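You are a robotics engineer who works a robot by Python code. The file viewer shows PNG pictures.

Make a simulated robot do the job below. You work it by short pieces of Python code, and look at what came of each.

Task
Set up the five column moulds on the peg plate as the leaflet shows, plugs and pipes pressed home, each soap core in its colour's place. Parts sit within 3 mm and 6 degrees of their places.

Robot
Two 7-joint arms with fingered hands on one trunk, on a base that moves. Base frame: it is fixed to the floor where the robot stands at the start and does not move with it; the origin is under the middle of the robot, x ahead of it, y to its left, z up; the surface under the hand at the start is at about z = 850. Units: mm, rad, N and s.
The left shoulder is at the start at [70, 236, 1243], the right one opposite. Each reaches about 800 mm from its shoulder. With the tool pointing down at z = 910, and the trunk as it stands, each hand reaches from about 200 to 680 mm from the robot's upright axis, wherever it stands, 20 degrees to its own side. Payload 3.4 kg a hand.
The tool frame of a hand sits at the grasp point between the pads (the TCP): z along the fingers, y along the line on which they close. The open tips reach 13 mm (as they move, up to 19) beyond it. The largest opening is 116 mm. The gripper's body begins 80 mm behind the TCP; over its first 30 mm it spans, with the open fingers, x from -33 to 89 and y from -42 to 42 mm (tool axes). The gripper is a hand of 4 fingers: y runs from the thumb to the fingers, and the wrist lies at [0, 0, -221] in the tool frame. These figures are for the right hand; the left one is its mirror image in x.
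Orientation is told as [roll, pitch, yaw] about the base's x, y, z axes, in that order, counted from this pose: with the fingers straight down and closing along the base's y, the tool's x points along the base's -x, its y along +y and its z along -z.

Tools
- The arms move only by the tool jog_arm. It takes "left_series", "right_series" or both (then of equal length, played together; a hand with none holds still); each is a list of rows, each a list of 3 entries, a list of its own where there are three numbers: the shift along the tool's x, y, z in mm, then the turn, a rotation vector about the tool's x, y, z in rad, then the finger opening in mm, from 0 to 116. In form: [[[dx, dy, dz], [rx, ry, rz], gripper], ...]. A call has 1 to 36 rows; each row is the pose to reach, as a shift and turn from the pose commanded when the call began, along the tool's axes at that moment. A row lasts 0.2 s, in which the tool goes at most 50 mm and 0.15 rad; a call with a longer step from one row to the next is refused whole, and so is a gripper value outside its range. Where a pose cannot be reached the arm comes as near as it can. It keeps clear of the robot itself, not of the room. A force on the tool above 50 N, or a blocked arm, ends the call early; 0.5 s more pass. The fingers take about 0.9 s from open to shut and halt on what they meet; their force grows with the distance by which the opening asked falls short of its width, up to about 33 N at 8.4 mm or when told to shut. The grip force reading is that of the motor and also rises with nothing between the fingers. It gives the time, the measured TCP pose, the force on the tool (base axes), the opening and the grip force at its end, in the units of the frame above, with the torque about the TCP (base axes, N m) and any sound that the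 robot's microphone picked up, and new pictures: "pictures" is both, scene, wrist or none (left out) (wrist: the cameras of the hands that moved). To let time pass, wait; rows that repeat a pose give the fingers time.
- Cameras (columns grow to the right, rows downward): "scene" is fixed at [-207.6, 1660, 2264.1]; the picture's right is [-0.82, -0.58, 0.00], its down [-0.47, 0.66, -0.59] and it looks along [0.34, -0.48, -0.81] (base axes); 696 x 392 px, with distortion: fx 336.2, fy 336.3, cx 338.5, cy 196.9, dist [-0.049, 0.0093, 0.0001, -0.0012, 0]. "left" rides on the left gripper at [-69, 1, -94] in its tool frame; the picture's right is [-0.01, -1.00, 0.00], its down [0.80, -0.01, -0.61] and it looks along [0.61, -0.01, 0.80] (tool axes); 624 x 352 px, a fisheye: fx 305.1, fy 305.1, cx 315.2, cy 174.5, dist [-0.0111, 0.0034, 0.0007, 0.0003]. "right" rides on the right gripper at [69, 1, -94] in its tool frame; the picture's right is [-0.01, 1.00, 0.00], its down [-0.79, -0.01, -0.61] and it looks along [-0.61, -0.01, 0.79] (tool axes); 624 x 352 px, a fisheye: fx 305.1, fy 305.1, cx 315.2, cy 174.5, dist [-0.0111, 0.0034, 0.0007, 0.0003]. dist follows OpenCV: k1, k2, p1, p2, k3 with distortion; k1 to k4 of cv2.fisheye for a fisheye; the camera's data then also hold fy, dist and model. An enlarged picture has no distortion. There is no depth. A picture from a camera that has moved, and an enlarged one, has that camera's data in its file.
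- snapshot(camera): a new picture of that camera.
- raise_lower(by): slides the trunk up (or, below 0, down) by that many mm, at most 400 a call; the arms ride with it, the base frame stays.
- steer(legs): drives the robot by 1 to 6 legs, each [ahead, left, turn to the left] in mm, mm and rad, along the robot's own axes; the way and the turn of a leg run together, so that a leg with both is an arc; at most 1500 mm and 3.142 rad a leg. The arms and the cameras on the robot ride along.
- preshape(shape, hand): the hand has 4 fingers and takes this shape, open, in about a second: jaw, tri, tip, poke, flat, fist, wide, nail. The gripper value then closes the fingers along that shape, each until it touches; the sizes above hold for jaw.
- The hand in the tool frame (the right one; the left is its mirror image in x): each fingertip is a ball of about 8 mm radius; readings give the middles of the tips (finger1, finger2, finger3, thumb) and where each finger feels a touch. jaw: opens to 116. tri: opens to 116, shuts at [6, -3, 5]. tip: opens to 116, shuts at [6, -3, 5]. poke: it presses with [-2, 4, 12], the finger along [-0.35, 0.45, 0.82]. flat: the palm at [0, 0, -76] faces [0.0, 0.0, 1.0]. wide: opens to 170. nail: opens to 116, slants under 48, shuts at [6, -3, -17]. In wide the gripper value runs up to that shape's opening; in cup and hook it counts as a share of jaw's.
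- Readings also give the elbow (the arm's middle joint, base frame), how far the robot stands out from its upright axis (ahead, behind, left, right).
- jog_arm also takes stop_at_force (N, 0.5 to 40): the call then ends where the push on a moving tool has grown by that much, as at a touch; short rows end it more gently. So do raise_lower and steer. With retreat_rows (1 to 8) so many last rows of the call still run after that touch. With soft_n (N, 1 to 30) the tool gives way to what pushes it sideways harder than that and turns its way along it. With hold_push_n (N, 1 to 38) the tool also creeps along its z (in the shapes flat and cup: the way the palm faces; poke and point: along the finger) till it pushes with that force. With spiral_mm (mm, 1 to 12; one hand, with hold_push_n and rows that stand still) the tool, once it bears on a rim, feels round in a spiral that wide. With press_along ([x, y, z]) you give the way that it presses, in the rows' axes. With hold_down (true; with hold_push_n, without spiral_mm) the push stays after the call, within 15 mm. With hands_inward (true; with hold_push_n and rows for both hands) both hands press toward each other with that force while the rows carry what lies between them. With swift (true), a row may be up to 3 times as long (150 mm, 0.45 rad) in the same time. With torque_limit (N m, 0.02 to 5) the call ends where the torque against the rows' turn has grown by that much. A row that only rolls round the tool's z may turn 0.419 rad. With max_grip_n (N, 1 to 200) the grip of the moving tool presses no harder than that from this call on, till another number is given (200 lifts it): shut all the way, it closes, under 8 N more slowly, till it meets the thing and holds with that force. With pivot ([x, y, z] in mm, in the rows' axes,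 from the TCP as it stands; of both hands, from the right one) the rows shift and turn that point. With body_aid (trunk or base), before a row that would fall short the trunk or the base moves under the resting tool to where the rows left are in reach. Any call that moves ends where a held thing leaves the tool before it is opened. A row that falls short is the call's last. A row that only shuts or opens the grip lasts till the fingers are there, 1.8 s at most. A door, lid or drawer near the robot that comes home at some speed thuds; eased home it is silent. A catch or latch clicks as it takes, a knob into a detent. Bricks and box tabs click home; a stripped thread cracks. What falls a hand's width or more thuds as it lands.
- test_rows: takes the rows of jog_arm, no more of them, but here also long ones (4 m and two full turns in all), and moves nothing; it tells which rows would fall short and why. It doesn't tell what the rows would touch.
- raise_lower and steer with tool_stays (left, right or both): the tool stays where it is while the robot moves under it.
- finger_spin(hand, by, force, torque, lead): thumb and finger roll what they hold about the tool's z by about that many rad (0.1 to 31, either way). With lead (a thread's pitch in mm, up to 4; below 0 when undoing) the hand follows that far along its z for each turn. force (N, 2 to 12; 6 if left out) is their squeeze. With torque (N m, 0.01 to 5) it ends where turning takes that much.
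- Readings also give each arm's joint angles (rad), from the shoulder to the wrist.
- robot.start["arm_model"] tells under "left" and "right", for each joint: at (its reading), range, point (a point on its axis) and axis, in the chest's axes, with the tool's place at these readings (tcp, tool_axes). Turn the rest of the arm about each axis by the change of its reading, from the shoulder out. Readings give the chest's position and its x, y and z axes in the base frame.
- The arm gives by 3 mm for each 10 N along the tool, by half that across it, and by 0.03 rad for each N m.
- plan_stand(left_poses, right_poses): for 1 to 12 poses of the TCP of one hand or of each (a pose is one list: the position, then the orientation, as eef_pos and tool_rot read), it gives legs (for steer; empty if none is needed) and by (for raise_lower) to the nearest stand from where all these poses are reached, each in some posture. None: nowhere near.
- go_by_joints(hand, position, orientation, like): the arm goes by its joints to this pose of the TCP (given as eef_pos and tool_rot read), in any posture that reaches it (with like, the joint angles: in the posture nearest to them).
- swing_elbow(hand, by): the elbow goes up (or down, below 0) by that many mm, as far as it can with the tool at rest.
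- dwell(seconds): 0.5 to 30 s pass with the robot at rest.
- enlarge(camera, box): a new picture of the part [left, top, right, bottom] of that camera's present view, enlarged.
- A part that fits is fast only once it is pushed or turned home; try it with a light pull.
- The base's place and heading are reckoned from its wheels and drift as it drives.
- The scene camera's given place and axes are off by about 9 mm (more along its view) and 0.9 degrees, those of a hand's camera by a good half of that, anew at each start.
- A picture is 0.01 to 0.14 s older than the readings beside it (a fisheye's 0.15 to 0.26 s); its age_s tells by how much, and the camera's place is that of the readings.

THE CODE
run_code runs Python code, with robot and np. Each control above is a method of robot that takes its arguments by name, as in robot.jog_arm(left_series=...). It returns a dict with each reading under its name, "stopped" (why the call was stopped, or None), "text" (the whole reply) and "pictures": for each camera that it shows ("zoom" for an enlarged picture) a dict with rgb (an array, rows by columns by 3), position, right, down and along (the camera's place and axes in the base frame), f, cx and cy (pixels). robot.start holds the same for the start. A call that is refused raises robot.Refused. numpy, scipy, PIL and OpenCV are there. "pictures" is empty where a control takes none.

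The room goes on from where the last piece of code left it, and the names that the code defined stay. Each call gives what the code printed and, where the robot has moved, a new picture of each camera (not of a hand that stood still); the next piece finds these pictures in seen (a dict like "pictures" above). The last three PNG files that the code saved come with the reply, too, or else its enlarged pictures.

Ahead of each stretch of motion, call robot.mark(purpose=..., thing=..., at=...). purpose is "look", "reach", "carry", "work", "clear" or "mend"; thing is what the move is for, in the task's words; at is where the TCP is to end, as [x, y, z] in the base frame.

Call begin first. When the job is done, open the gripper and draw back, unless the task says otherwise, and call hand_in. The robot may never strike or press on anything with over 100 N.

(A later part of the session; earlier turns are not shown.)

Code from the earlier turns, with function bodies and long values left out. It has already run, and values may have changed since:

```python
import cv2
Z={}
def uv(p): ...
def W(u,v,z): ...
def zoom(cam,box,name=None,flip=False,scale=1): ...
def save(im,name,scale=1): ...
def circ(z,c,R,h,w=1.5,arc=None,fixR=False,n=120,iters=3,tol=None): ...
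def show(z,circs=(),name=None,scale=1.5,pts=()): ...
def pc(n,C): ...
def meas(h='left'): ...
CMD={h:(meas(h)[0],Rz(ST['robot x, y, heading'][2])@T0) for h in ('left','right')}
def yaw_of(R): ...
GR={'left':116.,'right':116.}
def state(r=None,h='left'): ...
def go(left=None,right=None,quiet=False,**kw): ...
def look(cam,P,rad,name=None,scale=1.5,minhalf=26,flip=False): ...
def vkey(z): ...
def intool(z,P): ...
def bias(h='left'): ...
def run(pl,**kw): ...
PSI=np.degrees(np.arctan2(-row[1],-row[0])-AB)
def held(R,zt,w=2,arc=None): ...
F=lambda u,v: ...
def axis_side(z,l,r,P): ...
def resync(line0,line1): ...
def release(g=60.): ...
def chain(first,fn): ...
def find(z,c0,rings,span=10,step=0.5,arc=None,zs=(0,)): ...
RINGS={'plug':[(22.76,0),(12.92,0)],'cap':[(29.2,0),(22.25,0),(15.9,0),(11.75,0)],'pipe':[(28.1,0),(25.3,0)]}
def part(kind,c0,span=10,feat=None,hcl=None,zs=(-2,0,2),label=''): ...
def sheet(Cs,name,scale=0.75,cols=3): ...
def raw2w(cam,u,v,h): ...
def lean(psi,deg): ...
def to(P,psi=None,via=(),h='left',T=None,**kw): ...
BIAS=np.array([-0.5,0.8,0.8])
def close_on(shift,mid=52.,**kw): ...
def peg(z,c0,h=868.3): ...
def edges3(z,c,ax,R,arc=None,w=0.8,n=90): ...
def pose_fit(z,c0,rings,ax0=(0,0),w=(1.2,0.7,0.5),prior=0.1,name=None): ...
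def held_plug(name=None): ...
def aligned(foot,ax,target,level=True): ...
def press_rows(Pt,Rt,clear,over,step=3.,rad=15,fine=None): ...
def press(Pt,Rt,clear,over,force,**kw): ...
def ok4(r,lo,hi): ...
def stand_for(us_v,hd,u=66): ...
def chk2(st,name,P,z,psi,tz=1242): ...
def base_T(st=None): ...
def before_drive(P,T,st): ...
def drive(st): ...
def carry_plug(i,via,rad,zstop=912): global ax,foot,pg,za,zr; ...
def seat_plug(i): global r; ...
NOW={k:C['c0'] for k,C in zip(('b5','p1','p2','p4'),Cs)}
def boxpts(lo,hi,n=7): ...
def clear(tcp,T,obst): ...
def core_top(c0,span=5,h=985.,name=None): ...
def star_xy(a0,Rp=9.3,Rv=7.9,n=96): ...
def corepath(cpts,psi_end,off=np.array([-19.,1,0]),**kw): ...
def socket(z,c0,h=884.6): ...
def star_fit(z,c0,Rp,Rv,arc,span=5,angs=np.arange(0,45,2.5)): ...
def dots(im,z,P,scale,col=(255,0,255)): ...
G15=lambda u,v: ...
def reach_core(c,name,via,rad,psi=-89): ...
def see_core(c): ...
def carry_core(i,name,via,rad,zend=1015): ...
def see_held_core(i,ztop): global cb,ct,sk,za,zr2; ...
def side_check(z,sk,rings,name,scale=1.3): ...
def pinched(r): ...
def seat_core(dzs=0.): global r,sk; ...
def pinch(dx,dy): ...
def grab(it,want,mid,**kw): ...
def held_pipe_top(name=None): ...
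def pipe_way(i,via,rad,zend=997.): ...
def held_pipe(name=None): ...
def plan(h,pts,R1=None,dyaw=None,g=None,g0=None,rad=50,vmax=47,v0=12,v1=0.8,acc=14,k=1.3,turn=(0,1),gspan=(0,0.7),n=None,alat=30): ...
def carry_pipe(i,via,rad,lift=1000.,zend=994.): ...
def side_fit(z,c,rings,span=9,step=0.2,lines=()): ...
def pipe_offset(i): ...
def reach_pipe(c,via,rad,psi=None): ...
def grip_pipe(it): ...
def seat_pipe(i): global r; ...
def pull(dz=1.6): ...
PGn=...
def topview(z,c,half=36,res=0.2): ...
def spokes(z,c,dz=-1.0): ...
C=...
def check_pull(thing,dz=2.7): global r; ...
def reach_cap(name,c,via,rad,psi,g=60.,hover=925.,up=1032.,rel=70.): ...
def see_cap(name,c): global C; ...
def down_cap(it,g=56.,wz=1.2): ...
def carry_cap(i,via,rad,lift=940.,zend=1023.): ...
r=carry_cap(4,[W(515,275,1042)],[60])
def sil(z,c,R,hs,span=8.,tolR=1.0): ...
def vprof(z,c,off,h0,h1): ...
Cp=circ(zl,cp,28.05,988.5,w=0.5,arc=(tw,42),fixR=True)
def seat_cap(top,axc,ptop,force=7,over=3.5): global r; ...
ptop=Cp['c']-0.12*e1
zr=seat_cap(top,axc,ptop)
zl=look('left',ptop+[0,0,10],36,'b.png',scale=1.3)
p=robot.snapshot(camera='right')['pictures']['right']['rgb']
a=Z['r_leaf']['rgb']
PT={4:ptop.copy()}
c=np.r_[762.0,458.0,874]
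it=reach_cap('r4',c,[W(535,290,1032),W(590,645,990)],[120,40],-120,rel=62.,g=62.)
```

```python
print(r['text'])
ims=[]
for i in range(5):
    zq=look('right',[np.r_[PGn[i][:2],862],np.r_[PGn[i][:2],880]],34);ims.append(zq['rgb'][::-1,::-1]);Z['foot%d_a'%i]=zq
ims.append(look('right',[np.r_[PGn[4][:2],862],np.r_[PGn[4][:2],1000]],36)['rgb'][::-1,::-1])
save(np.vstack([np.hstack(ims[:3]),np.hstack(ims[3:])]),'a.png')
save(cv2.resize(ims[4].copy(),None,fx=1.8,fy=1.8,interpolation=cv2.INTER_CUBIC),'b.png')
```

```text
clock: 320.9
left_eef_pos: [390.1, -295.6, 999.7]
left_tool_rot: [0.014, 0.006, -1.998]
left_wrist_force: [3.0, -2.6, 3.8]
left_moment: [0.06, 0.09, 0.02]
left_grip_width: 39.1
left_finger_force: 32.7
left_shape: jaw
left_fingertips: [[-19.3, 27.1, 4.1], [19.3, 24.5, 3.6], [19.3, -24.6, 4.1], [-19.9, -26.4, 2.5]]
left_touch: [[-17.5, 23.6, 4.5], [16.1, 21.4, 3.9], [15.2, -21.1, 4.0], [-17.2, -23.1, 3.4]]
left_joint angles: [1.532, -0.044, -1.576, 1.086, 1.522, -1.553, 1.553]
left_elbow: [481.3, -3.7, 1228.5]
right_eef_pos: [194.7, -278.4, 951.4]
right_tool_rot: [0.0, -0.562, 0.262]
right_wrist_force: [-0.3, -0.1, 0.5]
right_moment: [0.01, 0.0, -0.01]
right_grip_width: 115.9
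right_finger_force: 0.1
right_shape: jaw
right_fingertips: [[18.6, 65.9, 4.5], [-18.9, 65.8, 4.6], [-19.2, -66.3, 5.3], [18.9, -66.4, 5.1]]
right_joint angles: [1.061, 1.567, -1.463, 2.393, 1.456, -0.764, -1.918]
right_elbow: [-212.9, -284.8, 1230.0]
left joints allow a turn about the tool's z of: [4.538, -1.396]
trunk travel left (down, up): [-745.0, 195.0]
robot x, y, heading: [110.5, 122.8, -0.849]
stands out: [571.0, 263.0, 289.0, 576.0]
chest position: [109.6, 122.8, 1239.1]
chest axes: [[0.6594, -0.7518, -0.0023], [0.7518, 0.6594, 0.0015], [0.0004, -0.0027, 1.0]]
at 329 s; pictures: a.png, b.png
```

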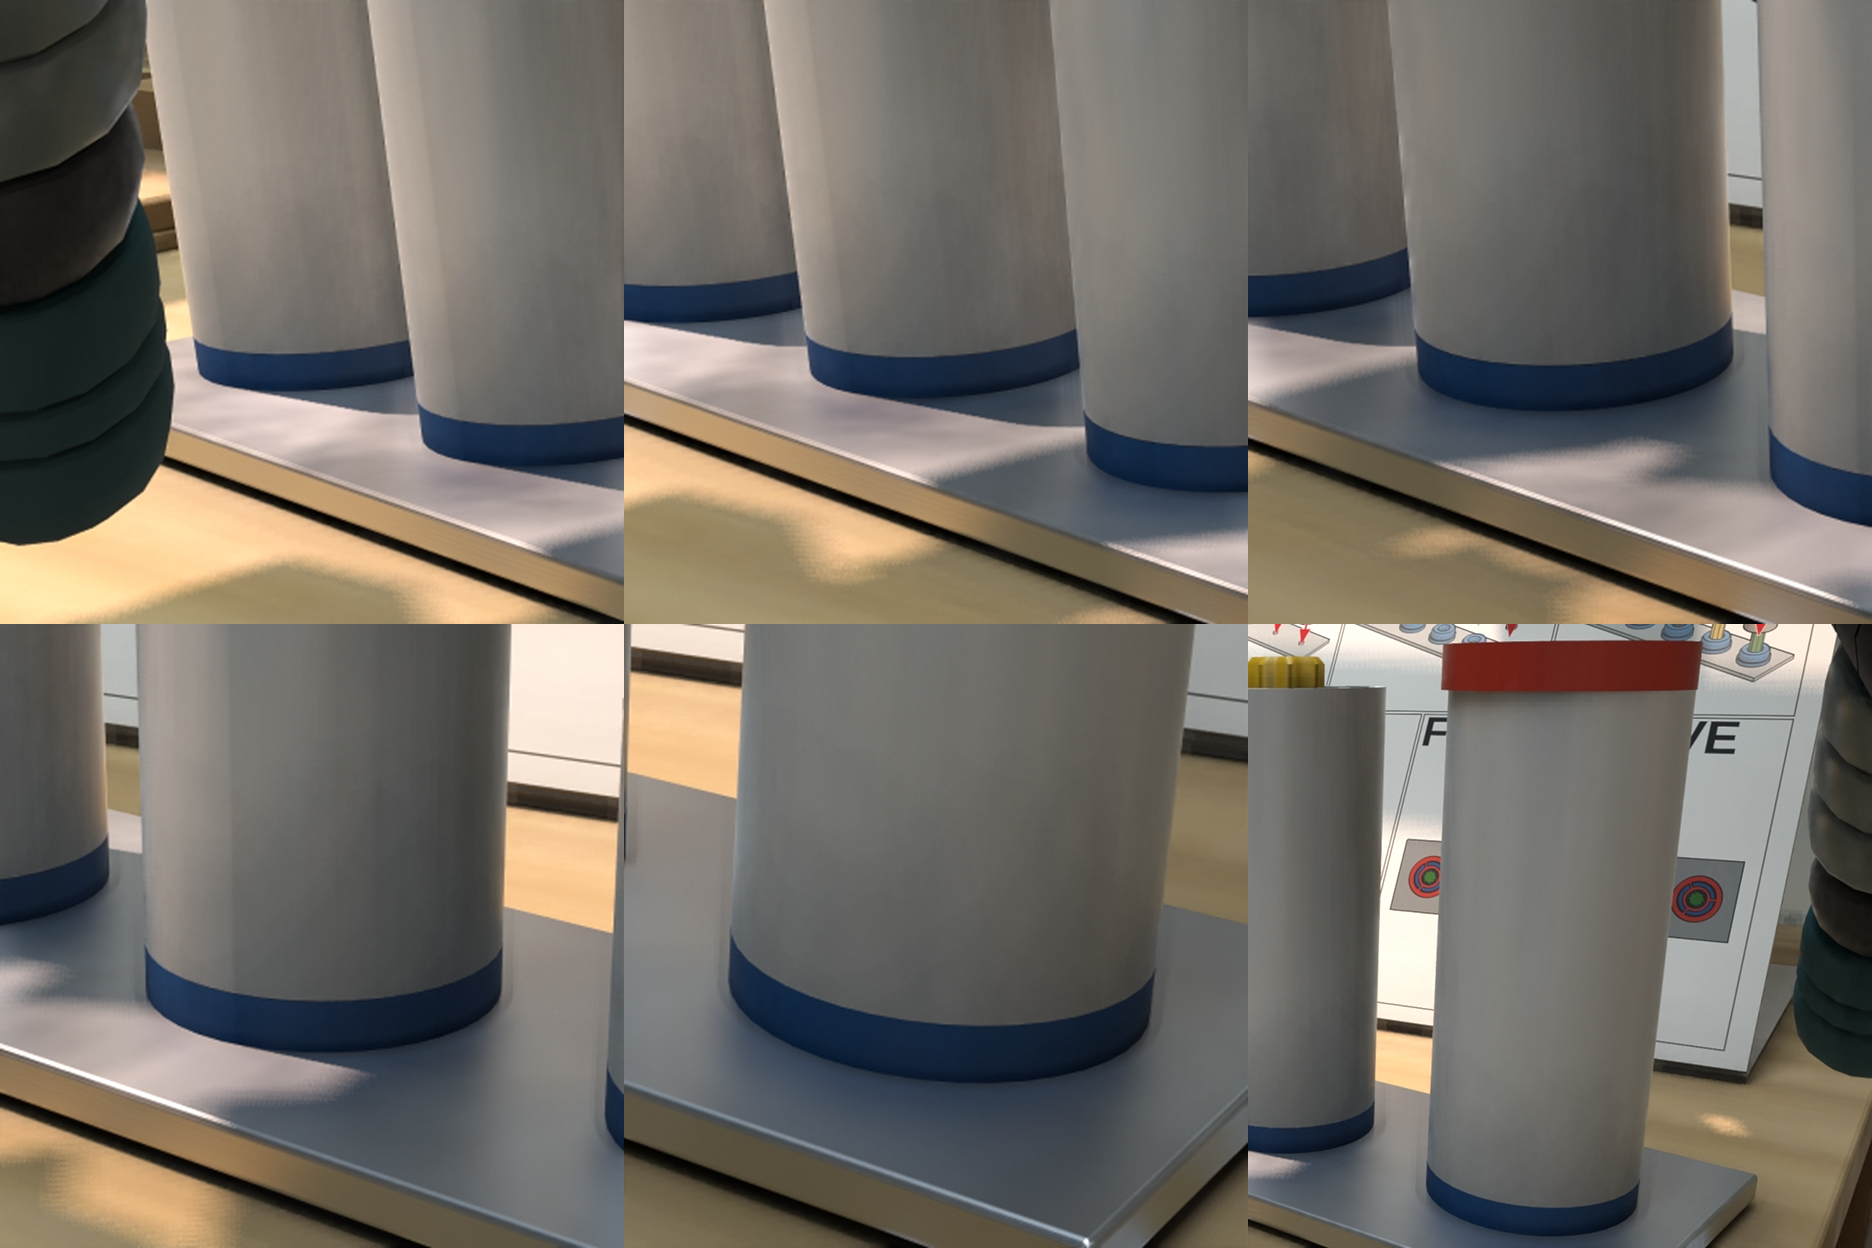

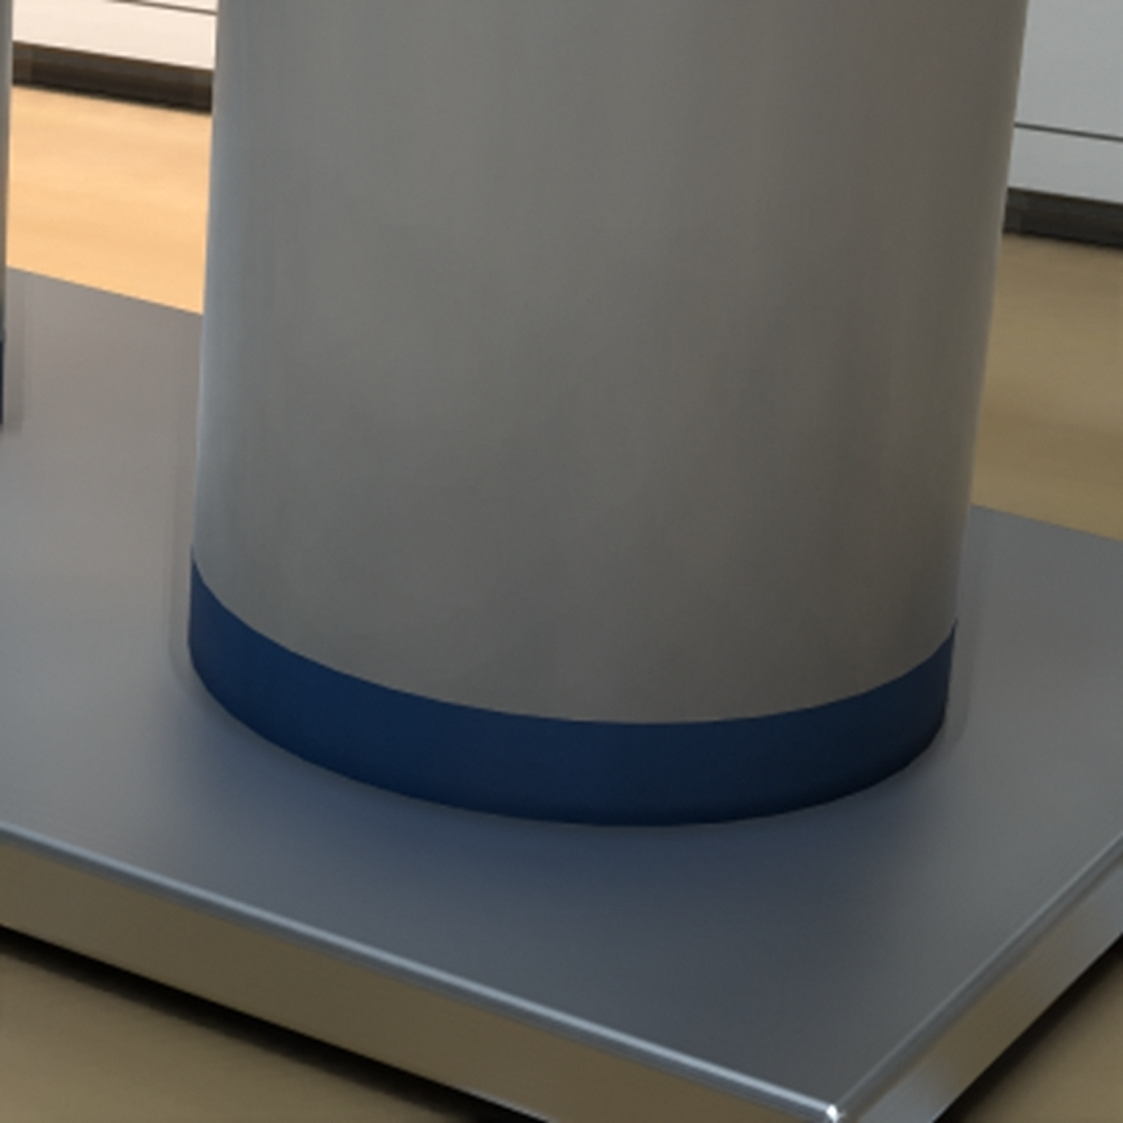

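```python
robot.mark(purpose='reach',thing='red cap',at=np.r_[C['cR'][:2],875].tolist())
r=grab(it,[-0.5,0.4,-0.8],56,max_grip_n=6)
def held_cap(name=None):
    P=meas()[0];z=look('left',P-[0,0,1],36);c0=find(z,P-[0,0,1],RINGS['cap'][:2],4,0.4,zs=(-3,-1.5,0,1.5,3))
    top,axc=pose_fit(z,c0,[(29.1,0,None),(22.25,0,None)],prior=0.1,name=name);print('cap in tool',intool(z,top));return top,axc
top,axc=held_cap('a.png')
for k,c_ in(('r2',[670.4,527.5]),('r5',[947.5,518.4])):
    try: part('cap',np.r_[c_,874],7,label=k)
    except Exception as e: print(k,e)
```

```text
t 331.3 tcp [761.4 461.1 872.6] uv [591. 665.] yawb -119.7 meas-cmd [-3.44  2.5  -4.93] [0.11 6.44 6.83] F [-1.1, 0.2, -0.1] M [0.01, 0.0, 0.02] w 41.0 gf 6.3
  q [1.58, 1.915, -2.079, 1.199, 1.765, -1.112, -0.73] elbow [ 331.  581. 1228.] chest z 1240.0
    {'left_touch': [[-16.0, 23.1, 4.0], [13.1, 26.0, 5.1], [15.3, -22.4, 3.9], [-15.2, -24.8, 3.9]], "left joints allow a turn about the tool's z of": [2.269, -3.665]}
centre [762.07 459.19 873.69] tilt deg [0.18 0.23] inliers 0.98
cap in tool [-0.36  0.52 -1.65]
r2 at given height [671.44 527.09 874.  ] uv [486.1 701.7] | by radius [671.18 527.81 873.46] rms 0.08 frac 0.89
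r5 at given height [946.29 518.4  874.  ] uv [751.3 774.5] | by radius [950.09 520.19 872.51] rms 0.12 frac 0.58
at 331 s; pictures: scene, left, a.png
```

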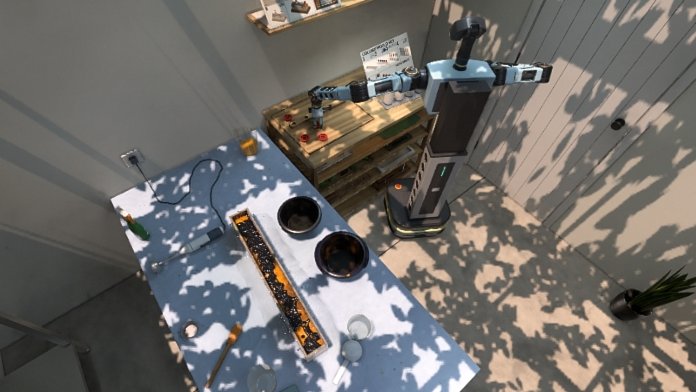

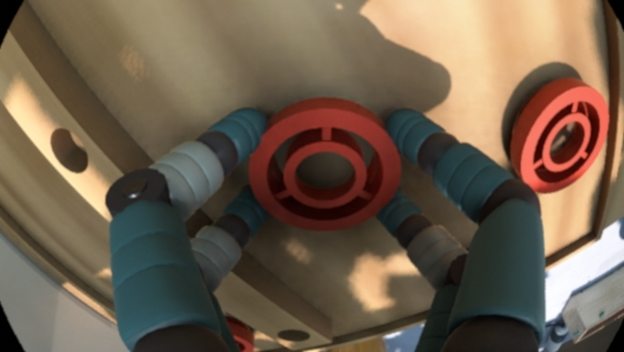

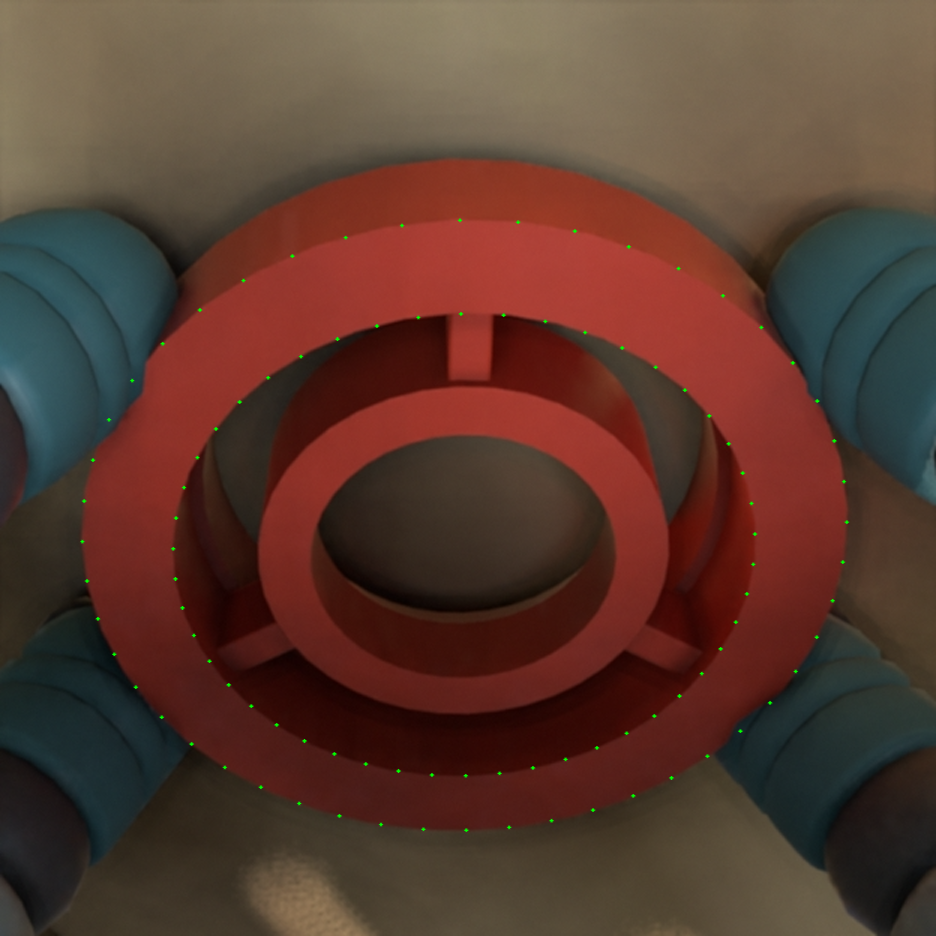

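```python
NOW['r2']=np.array([671.2,527.4,874.])
r=carry_cap(3,[W(545,330,1042)],[110],lift=935.,zend=1021.)
def cap_offset(i,full=True):
    global Cp,zl,zr
    P,R_=meas();tw=np.degrees(yaw_of(R_));yv=R_[:,1]*[1,1,0]
    zl=look('left',[P-[0,0,1],np.r_[PGn[i][:2],975]],36)
    c0=find(zl,P+[0,0,1],RINGS['cap'][:2],4,0.4,zs=(-3,-1.5,0,1.5,3))
    top,axc=pose_fit(zl,c0,[(29.1,0,None),(22.25,0,None)],prior=0.1);print('cap in tool',intool(zl,top))
    c=np.r_[PGn[i][:2],988.5];ds,Rs,es,pts=sil(zl,c,28.05,np.arange(945,972,1.5),span=5,tolR=0.8)
    print('left: pipe sides',round(ds,2),round(Rs,2),'-> cap-pipe across',round((top-c)@es-ds,2),'es',es.round(2));cs=[(top,29.1)]
    if full:
        cp=find(zl,c,[(28.05,0),(25.25,0)],7,0.2,arc=(tw,30));Cp=circ(zl,cp,28.05,988.5,w=0.5,arc=(tw,36),fixR=True);pc('pipe top',Cp);cs+=[Cp]
        print('left: by the rim, cap-pipe',top-Cp['c'],'across',round((top-Cp['c'])@es,2))
    save(dots(show(zl,cs,None,1.2),zl,pts,1.2),'a.png')
    zr=look('right',[top,np.r_[PGn[i][:2],985]],38);im=show(zr,[],None,1.2)
    dp,Rp,e1,pts=sil(zr,c,28.05,np.arange(978,986,1.));im=dots(im,zr,pts,1.2)
    hp=vprof(zr,c+dp*e1,28.05,982,994);ht=top[2]
    dsg,Rsg,_,pts=sil(zr,c,Rp*24.6/28.05,np.arange(ht-14,ht-11.4,.5),tolR=0.3);im=dots(im,zr,pts,1.2)
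    dc,Rc_,_,pts=sil(zr,c,10.5,np.arange(990.,992.6,.5),span=5);im=dots(im,zr,pts,1.2)
    print('side: pipe %.2f (R %.2f) spigot %.2f (R %.2f) core %.2f (R %.2f) e1'%(dp,Rp,dsg,Rsg,dc,Rc_),e1.round(2),'pipe top',hp,'cap edges',vprof(zr,top,29.1,ht-22,ht+4))
    save(im[::-1,::-1],'b.png')
    d=np.linalg.solve(np.array([es[:2],e1[:2]]),[(top-c)@es-ds,(dsg-dp)*28.05/Rp]);print('cap-pipe',d)
    return top,axc,np.r_[top[:2]-d,988.5]
top,axc,ptop=cap_offset(3)
```

```text
23
[[596.0, 664.0, 890.0], [595.0, 664.0, 913.0], [594.0, 652.0, 936.0], [589.0, 622.0, 948.0], [583.0, 580.0, 961.0], [577.0, 537.0, 975.0], [570.0, 494.0, 989.0], [564.0, 450.0, 1003.0], [557.0, 407.0, 1016.0], [550.0, 363.0, 1027.0], [543.0, 318.0, 1034.0], [535.0, 273.0, 1039.0], [527.0, 228.0, 1041.0], [519.0, 183.0, 1041.0], [510.0, 137.0, 1041.0], [502.0, 92.0, 1041.0], [494.0, 47.0, 1041.0], [486.0, 2.0, 1041.0], [478.0, -38.0, 1041.0], [474.0, -66.0, 1035.0], [472.0, -79.0, 1025.0], [471.0, -84.0, 1021.0], [471.0, -85.0, 1020.0]]
t 337.4 tcp [ 425.8 -219.5 1018.1] uv [472. -84.] yawb -97.5 meas-cmd [ 0.88  0.71 -2.1 ] [-0.86  5.73  2.01] F [0.0, -0.5, 0.0] M [0.02, 0.01, 0.02] w 39.8 gf 4.2
  q [1.538, 0.302, -1.536, 1.534, 1.538, -1.588, 1.651] elbow [ 507.  220. 1235.] chest z 1242.8
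    {'left_touch': [[-16.6, 23.7, 4.3], [14.3, 25.9, 4.5], [15.9, -22.9, 4.5], [-16.2, -22.8, 4.2]], "left joints allow a turn about the tool's z of": [4.538, -1.222]}
centre [ 425.69 -221.26 1019.73] tilt deg [0.37 0.31] inliers 0.92
cap in tool [-0.44  0.04 -1.71]
left: pipe sides 2.4 28.75 -> cap-pipe across -0.59 es [ 0.94 -0.33  0.  ]
pipe top (array([ 424.87, -220.55,  988.5 ]), 'R 28.05 rms 0.04 frac 0.96')
left: by the rim, cap-pipe [ 0.82 -0.72 31.23] across 1.01
side: pipe 2.40 (R 27.95) spigot 3.50 (R 24.81) core 2.30 (R 10.90) e1 [ 0.25 -0.97  0.  ] pipe top [(np.float64(987.95), np.float32(17.7)), (np.float64(989.25), np.float32(2.5))] cap edges [(np.float64(1000.38), np.float32(36.3)), (np.float64(1001.68), np.float32(10.9)), (np.float64(1005.23), np.float32(4.6))]
cap-pipe [-1.13 -1.43]
at 337 s; pictures: scene, left, a.png, b.png
```

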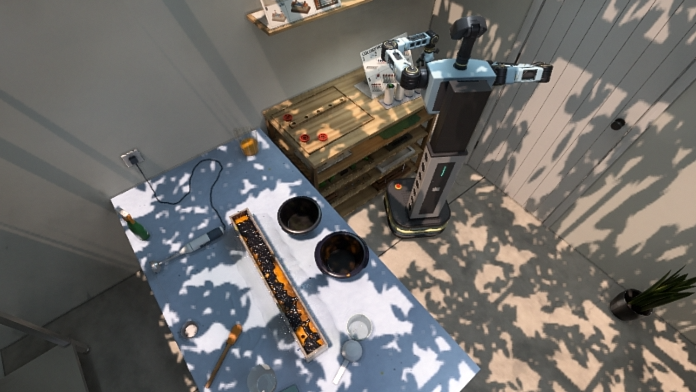

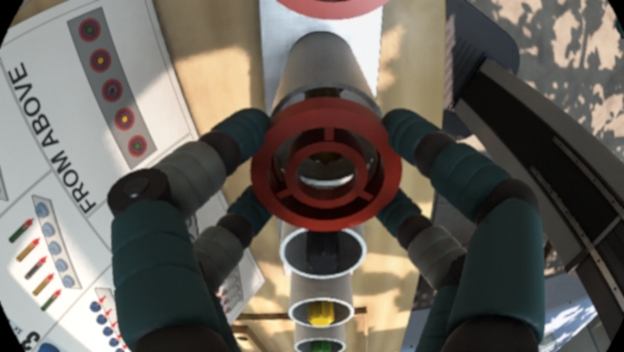

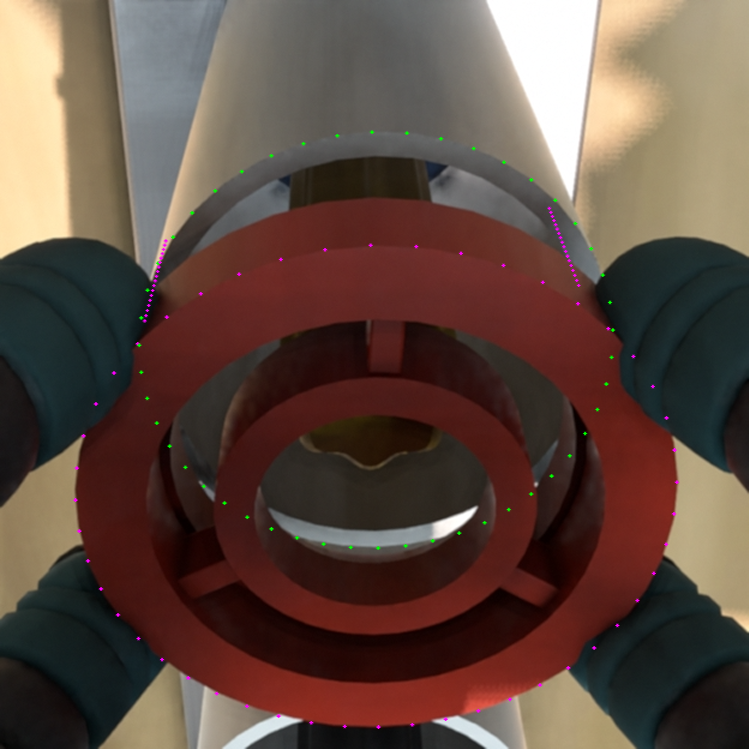

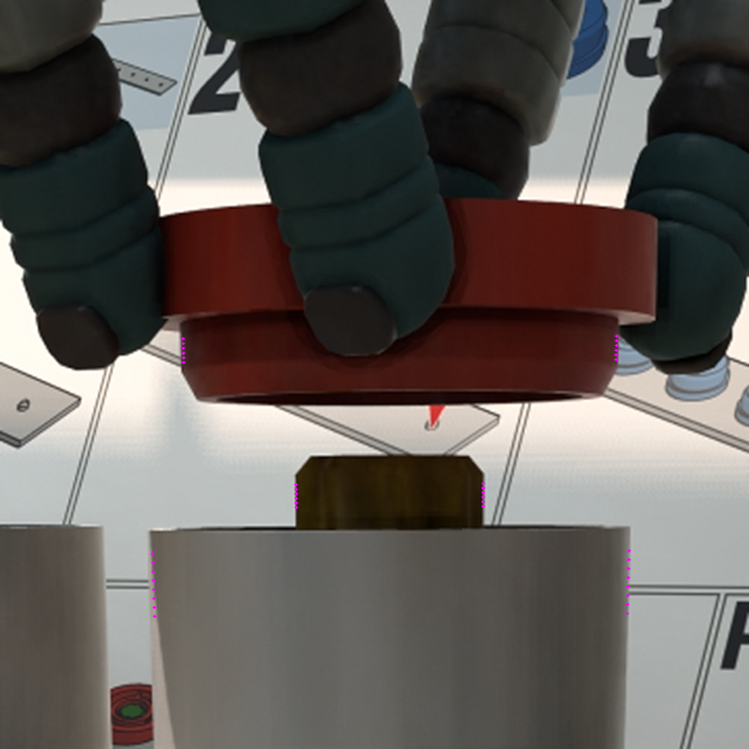

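```python
def seat_cap(top,axc,ptop,force=2.5,over=1.0):
    global r
    Pt,Rt=aligned(top,axc,np.array(ptop)+[0,0,10.5],level=np.degrees(np.linalg.norm(axc[:2]))>0.7);z0=meas()[0][2];want=CMD['left'][0][2]-Pt[2]
    robot.mark(purpose='carry',thing='red cap',at=(Pt+BIAS).tolist())
    g=GR['left'];pl=plan('left',[Pt+[0,0,17],Pt+[0,0,12]],R1=Rt,rad=5,vmax=5,v0=5,v1=5,turn=(0,0.7))+[(Pt+[0,0,s],Rt,g) for s in np.linspace(9,-over,5)]
    r=run(pl,stop_at_force=force)
    if r is not None and r['stopped']: resync(Pt+[0,0,50],Pt)
    print('went',z0-meas()[0][2],'of',want,'heard',r.get('heard'))
    look('right',[np.r_[ptop[:2],985],np.r_[ptop[:2],1000]],40,'a.png',flip=True,scale=1.3);look('left',ptop+[0,0,10],36,'b.png',scale=1.0)
ptop=np.r_[top[:2]-[0.77,-0.92],988.5]
seat_cap(top,axc,ptop)
```

```text
t 339.2 tcp [ 425.6 -219.4  997.3] uv [471. -84.] yawb -97.5 meas-cmd [ 1.45 -0.11 -1.17] [0.95 4.89 2.01] F [0.0, 1.0, -0.1] M [-0.02, 0.0, -0.01] w 41.1 gf 5.9
  q [1.501, 0.298, -1.557, 1.532, 1.506, -1.557, 1.653] elbow [ 507.  223. 1224.] chest z 1242.8
    {'left_touch': [[-16.2, 22.9, 4.1], [15.0, 25.1, 3.8], [16.6, -23.4, 3.4], [-14.5, -24.4, 3.9]], "left joints allow a turn about the tool's z of": [4.538, -1.396]}
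went 20.800000000000068 of 20.726135053329358 heard None
at 339 s; pictures: scene, left, a.png, b.png
```

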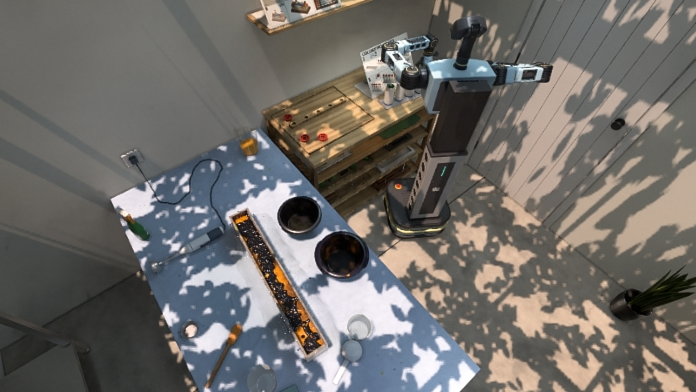

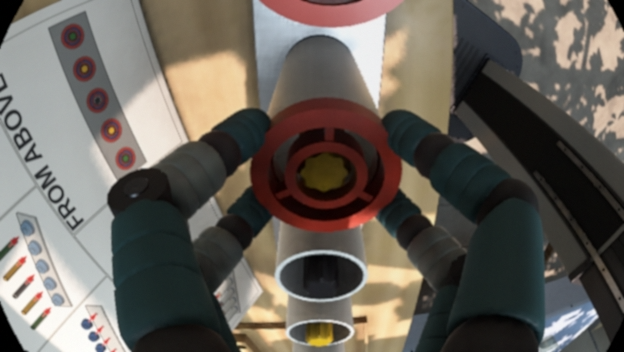

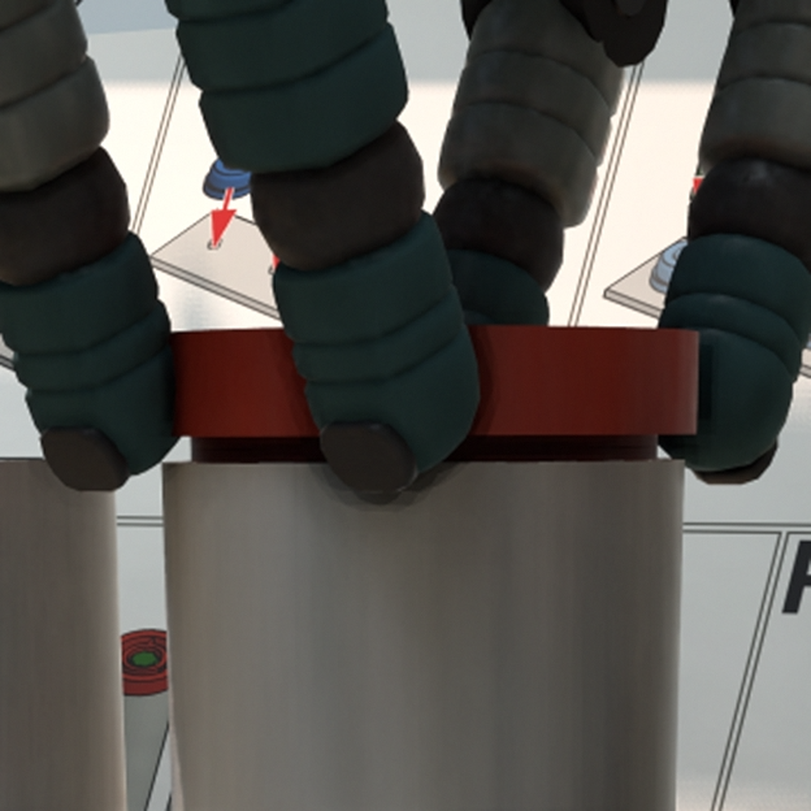

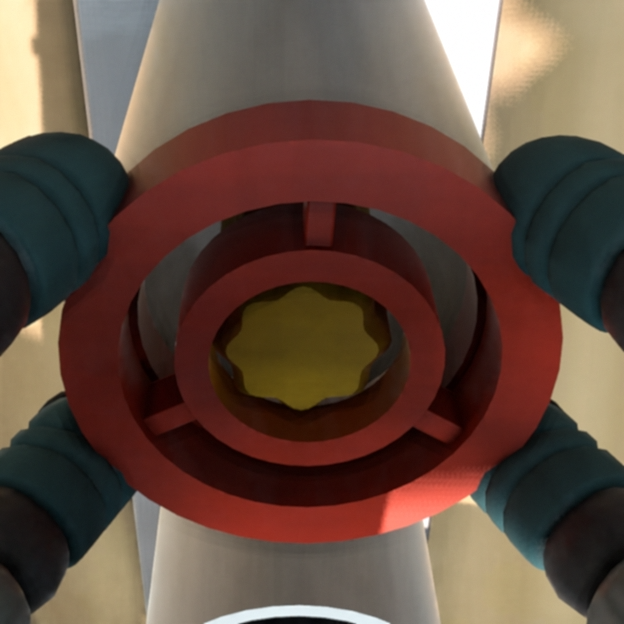

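```python
Pc,Rc=CMD['left'];P1=Pc-[0,0,2.6]
robot.mark(purpose='carry',thing='red cap',at=(P1+BIAS).tolist())
r=go([(P1,Rc,0.),(P1,Rc,80.)])
PT[3]=ptop.copy()
zq=look('right',[np.r_[PGn[3][:2],985],np.r_[PGn[3][:2],1000]],40,'b.png',flip=True,scale=1.0)
if not r.get('heard'):
    tgt=np.r_[meas()[0][:2]+(PGn[3][:2]-PGn[0][:2])/3,965.]-np.r_[1.2,-0.3,0]+np.r_[BIAS[:2],0];print(tgt,PT[4])
    pl=to(tgt,psi=PSI,v0=10);print(np.array([uv(p[0]) for p in pl]).round(0).tolist())
    robot.mark(purpose='mend',thing='pipe',at=tgt.tolist());r=run(pl)
    C=part('cap',np.r_[PT[4][:2],999],6,label='cap on P5');it=intool(C['z'],C['cR']);print('in tool',it);show(C['z'],[C],'a.png',1.2)
```

```text
t 340.5 tcp [ 425.6 -220.7  995.3] uv [472. -85.] yawb -97.5 meas-cmd [ 1.45 -1.41 -0.57] [-0.86  5.73  2.01] F [0.0, -0.4, -0.5] M [0.04, 0.04, 0.01] w 79.3 gf 0.0
  q [1.497, 0.298, -1.559, 1.532, 1.501, -1.552, 1.651] elbow [ 510.  220. 1223.] chest z 1242.8
    {"left joints allow a turn about the tool's z of": [4.538, -1.396]}
[ 388.47 -296.24  965.  ] [ 388.93 -297.09  988.5 ]
[[468.0, -99.0, 990.0], [465.0, -125.0, 981.0], [462.0, -150.0, 971.0], [460.0, -163.0, 966.0], [459.0, -168.0, 965.0], [459.0, -169.0, 964.0]]
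t 342.0 tcp [ 392.5 -296.2  963.5] uv [ 462. -167.] yawb -97.5 meas-cmd [ 3.53  0.84 -0.7 ] [1.79 6.7  2.01] F [-0.2, 0.1, 0.1] M [0.03, 0.05, 0.02] w 79.4 gf 0.0
  q [1.473, -0.054, -1.606, 1.042, 1.504, -1.491, 1.52] elbow [ 457.  137. 1213.] chest z 1237.3
    {"left joints allow a turn about the tool's z of": [4.363, -1.396]}
cap on P5 at given height [ 387.82 -300.52  999.  ] uv [ 459.2 -172.7] | by radius [ 388.71 -297.96  996.79] rms 0.09 frac 0.96
in tool [ -0.94  -1.59 -34.93]
at 342 s; pictures: scene, left, b.png, a.png
```

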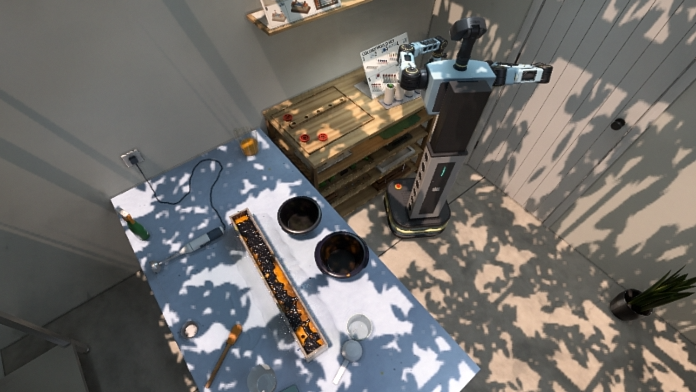

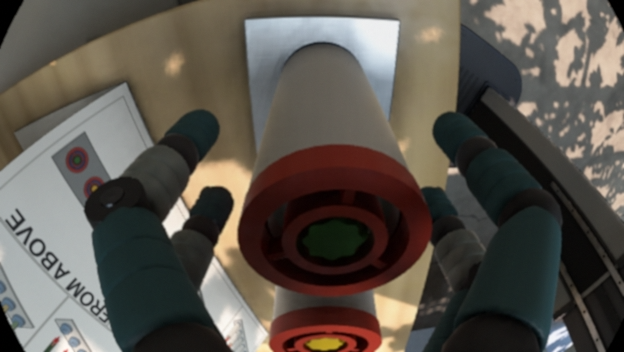

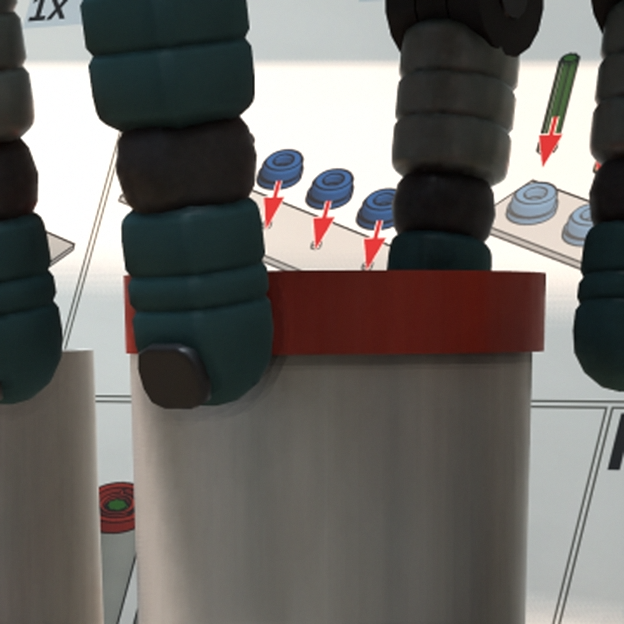

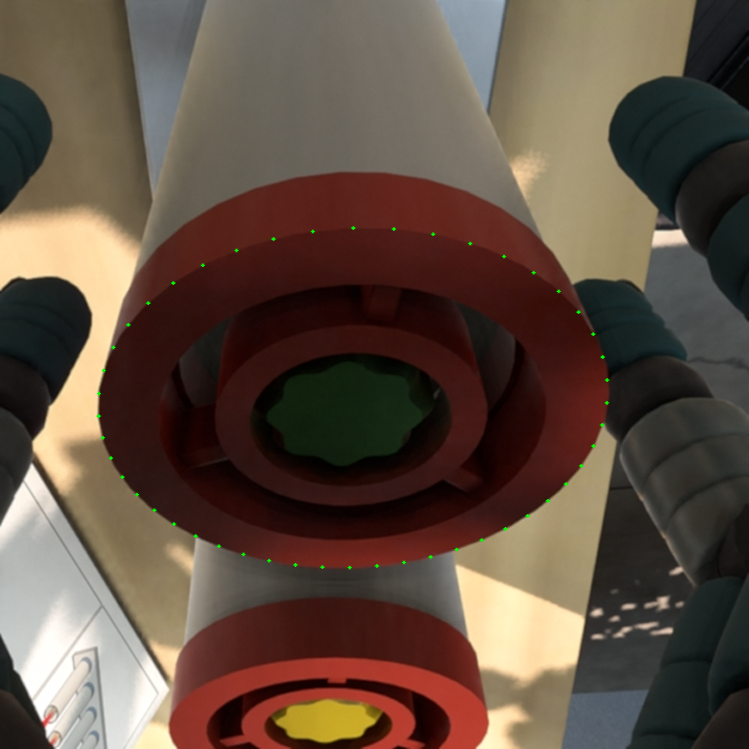

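```python
robot.mark(purpose='mend',thing='pipe',at=meas()[0].tolist())
r=close_on([-1.0,-2.1,0],mid=60.,max_grip_n=12)
z0=look('right',[np.r_[PGn[4][:2],862],np.r_[PGn[4][:2],885]],36)
r=pull(1.6)
z1=look('right',[np.r_[PGn[4][:2],862],np.r_[PGn[4][:2],885]],36)
save(np.hstack([z0['rgb'][::-1,::-1],z1['rgb'][::-1,::-1]]),'a.png');state(r)
```

```text
t 344.5 tcp [ 387.8 -298.   962.5] uv [ 458. -170.] yawb -97.5 meas-cmd [ 1.15 -0.94 -1.7 ] [0.11 3.07 2.02] F [1.0, 0.7, -0.8] M [-0.01, -0.05, 0.0] w 38.5 gf 9.7
  q [1.471, -0.056, -1.606, 1.047, 1.501, -1.489, 1.527] elbow [ 454.  138. 1211.] chest z 1237.2
    {'left_touch': [[-14.5, 22.0, 5.6], [14.5, 24.2, 5.3], [15.2, -24.2, 4.8], [-16.7, -21.4, 4.3]], "left joints allow a turn about the tool's z of": [4.363, -1.396]}
pull: mean force [1.8, 1.21, -2.69] rose 0.3 snap
t 345.2 tcp [ 389.1 -298.4  962.8] uv [ 460. -170.] yawb -97.5 meas-cmd [ 2.33 -1.42 -3.  ] [0.95 4.89 2.01] F [2.8, 1.9, -5.4] M [0.01, -0.02, -0.01] w 38.5 gf 12.1
  q [1.473, -0.058, -1.606, 1.045, 1.503, -1.492, 1.527] elbow [ 454.  138. 1211.] chest z 1236.1
    {'left_mean force': [1.8, 1.21, -2.69], 'left_touch': [[-14.6, 20.9, 3.7], [15.7, 24.4, 5.3], [15.2, -23.2, 3.4], [-15.4, -20.7, 4.3]], 'right_mean force': [-0.38, 0.22, 0.02], "left joints allow a turn about the tool's z of": [4.363, -1.396], 'heard': 'snap'}
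at 345 s; pictures: scene, left, a.png
```

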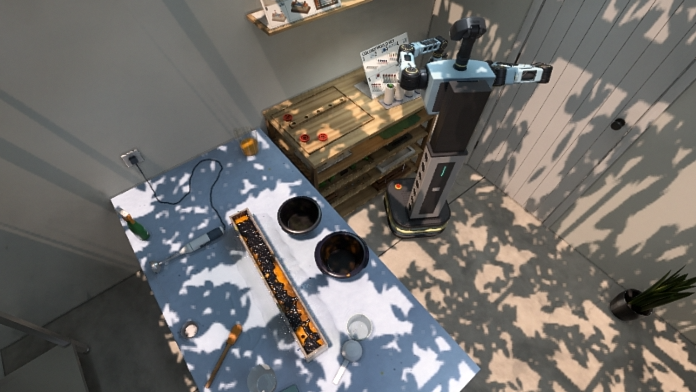

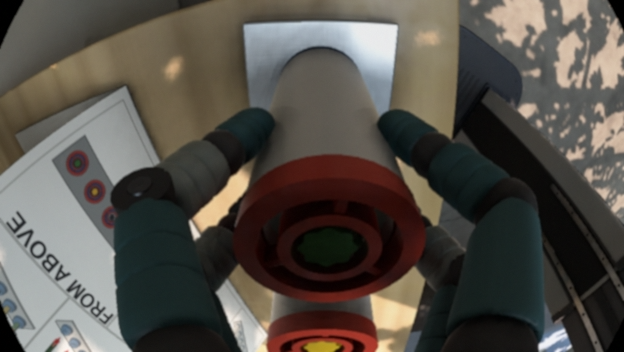

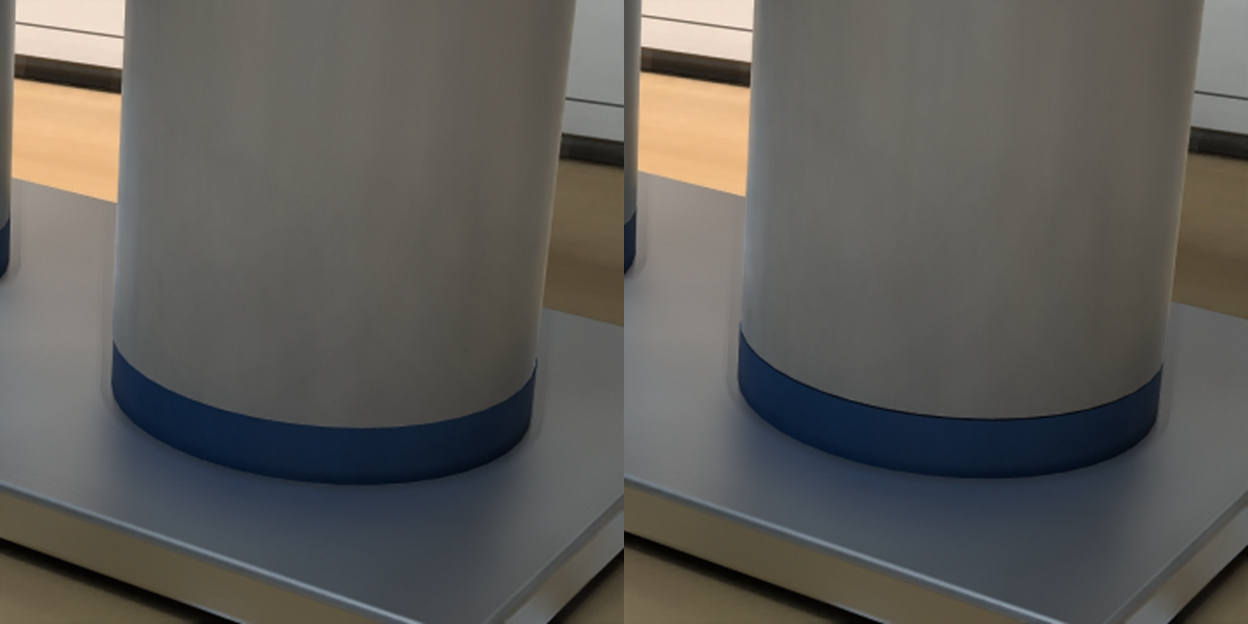

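```python
Pc,Rc=CMD['left'];Pn=Pc+[0.45,0.3,-1.4]
robot.mark(purpose='mend',thing='pipe',at=(Pn+BIAS-[0,0,2]).tolist())
r=go([(Pn,Rc,0.),(Pn-[0,0,2.],Rc,0.),(Pn-[0,0,4.],Rc,0.),(Pn-[0,0,5.],Rc,0.),(Pn-[0,0,5.],Rc,0.)],max_grip_n=26)
z0=look('right',[np.r_[PGn[4][:2],862],np.r_[PGn[4][:2],885]],36,'a.png',flip=True,scale=1.2)
```

```text
t 346.4 tcp [ 389.6 -297.4  962.4] uv [ 460. -169.] yawb -97.8 meas-cmd [ 2.38 -0.72  3.  ] [-4.35  2.94 -1.98] F [1.0, -0.7, 7.5] M [0.05, -0.13, -0.09] w 37.7 gf 25.7
  q [1.47, -0.059, -1.606, 1.042, 1.497, -1.487, 1.522] elbow [ 455.  138. 1208.] chest z 1238.8
    {'left_touch': [[-16.0, 21.5, 4.6], [15.3, 24.1, 5.6], [16.0, -23.2, 3.5], [-16.8, -19.5, 2.5]], "left joints allow a turn about the tool's z of": [4.363, -1.396]}
at 346 s; pictures: scene, a.png
```

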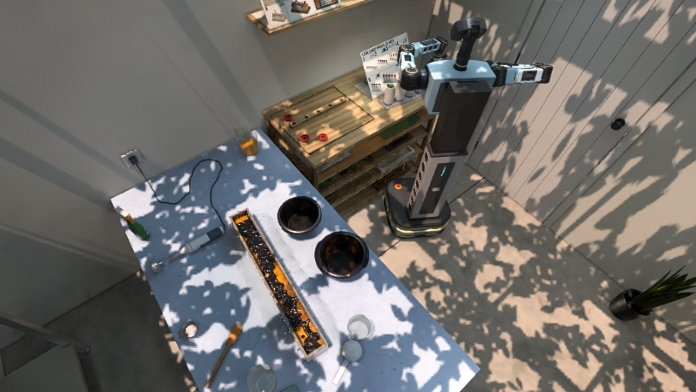

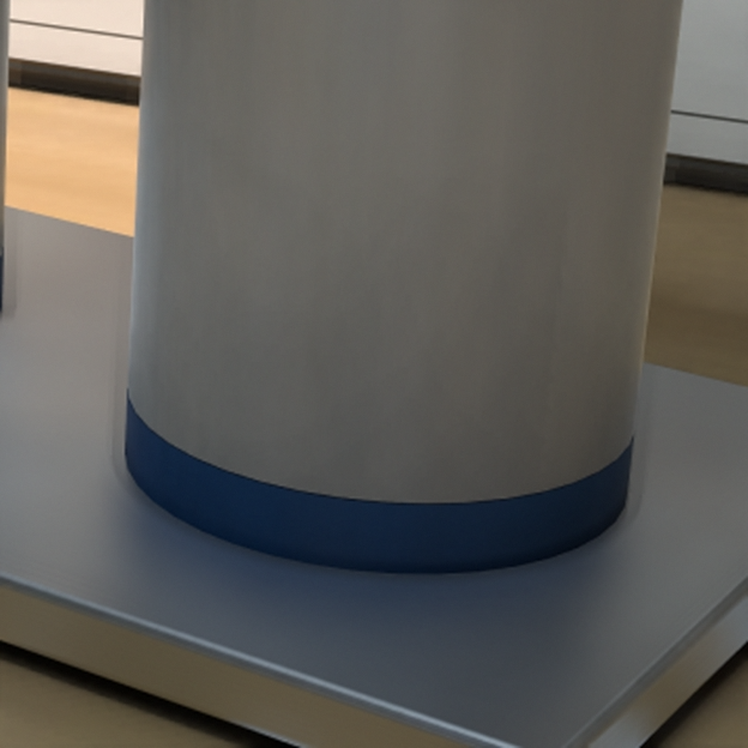

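```python
robot.mark(purpose='work',thing='pipe',at=meas()[0].tolist());r=pull(2.7);state(r)
z0=look('right',[np.r_[PGn[4][:2],862],np.r_[PGn[4][:2],885]],36,'a.png',flip=True,scale=1.2)
```

```text
pull: mean force [-0.33, 1.39, 0.03] rose 0.5 None
t 347.6 tcp [ 389.6 -297.5  962.9] uv [ 460. -169.] yawb -97.7 meas-cmd [ 2.26 -0.74 -2.05] [ 2.84  1.81 -0.98] F [-0.3, 2.3, -1.4] M [0.05, -0.07, -0.1] w 37.7 gf 26.5
  q [1.47, -0.058, -1.604, 1.044, 1.497, -1.492, 1.524] elbow [ 457.  139. 1211.] chest z 1238.2
    {'left_mean force': [-0.33, 1.39, 0.03], 'left_touch': [[-16.2, 21.6, 3.4], [16.7, 24.2, 4.9], [16.1, -23.1, 3.9], [-16.9, -19.2, 3.0]], 'right_mean force': [-0.04, 0.29, 0.03], "left joints allow a turn about the tool's z of": [4.363, -1.396]}
at 348 s; pictures: scene, a.png
```

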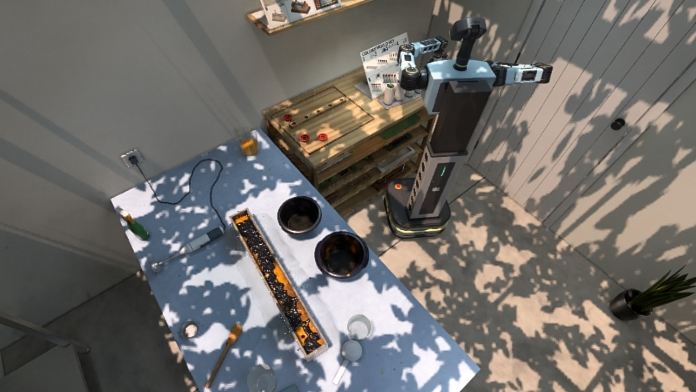

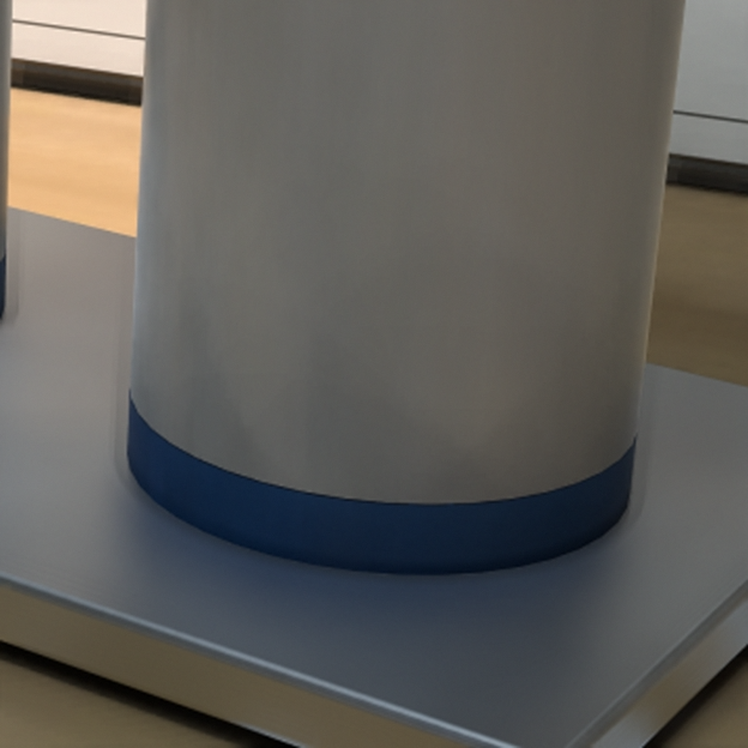

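```python
r=pull(1.6);state(r)
if r['left_wrist_force'][2]<-3.2 and not r.get('heard'):
    robot.mark(purpose='clear',thing='pipe',at=meas()[0].tolist())
    Pc,Rc=CMD['left'];r=go([(Pc,Rc,76.)])
z0=look('right',[np.r_[PGn[4][:2],862],np.r_[PGn[4][:2],885]],36,'a.png',flip=True,scale=1.0)
```

```text
pull: mean force [0.92, 0.5, -1.88] rose 2.3 pop
t 349.7 tcp [ 389.  -297.2  965.2] uv [ 459. -169.] yawb -97.6 meas-cmd [ 1.7  -0.71 -1.35] [-1.63  1.68  1.02] F [0.9, 0.4, 0.0] M [-0.03, -0.08, 0.0] w 37.7 gf 25.9
  q [1.475, -0.054, -1.6, 1.056, 1.496, -1.496, 1.532] elbow [ 459.  139. 1212.] chest z 1238.2
    {'left_mean force': [0.92, 0.5, -1.88], 'left_touch': [[-15.8, 21.7, 3.8], [16.1, 24.7, 3.4], [16.6, -23.1, 4.0], [-17.7, -20.4, 2.8]], 'right_mean force': [-0.13, -0.15, -0.01], "left joints allow a turn about the tool's z of": [4.538, -1.396], 'heard': 'pop'}
at 350 s; pictures: scene, a.png
```

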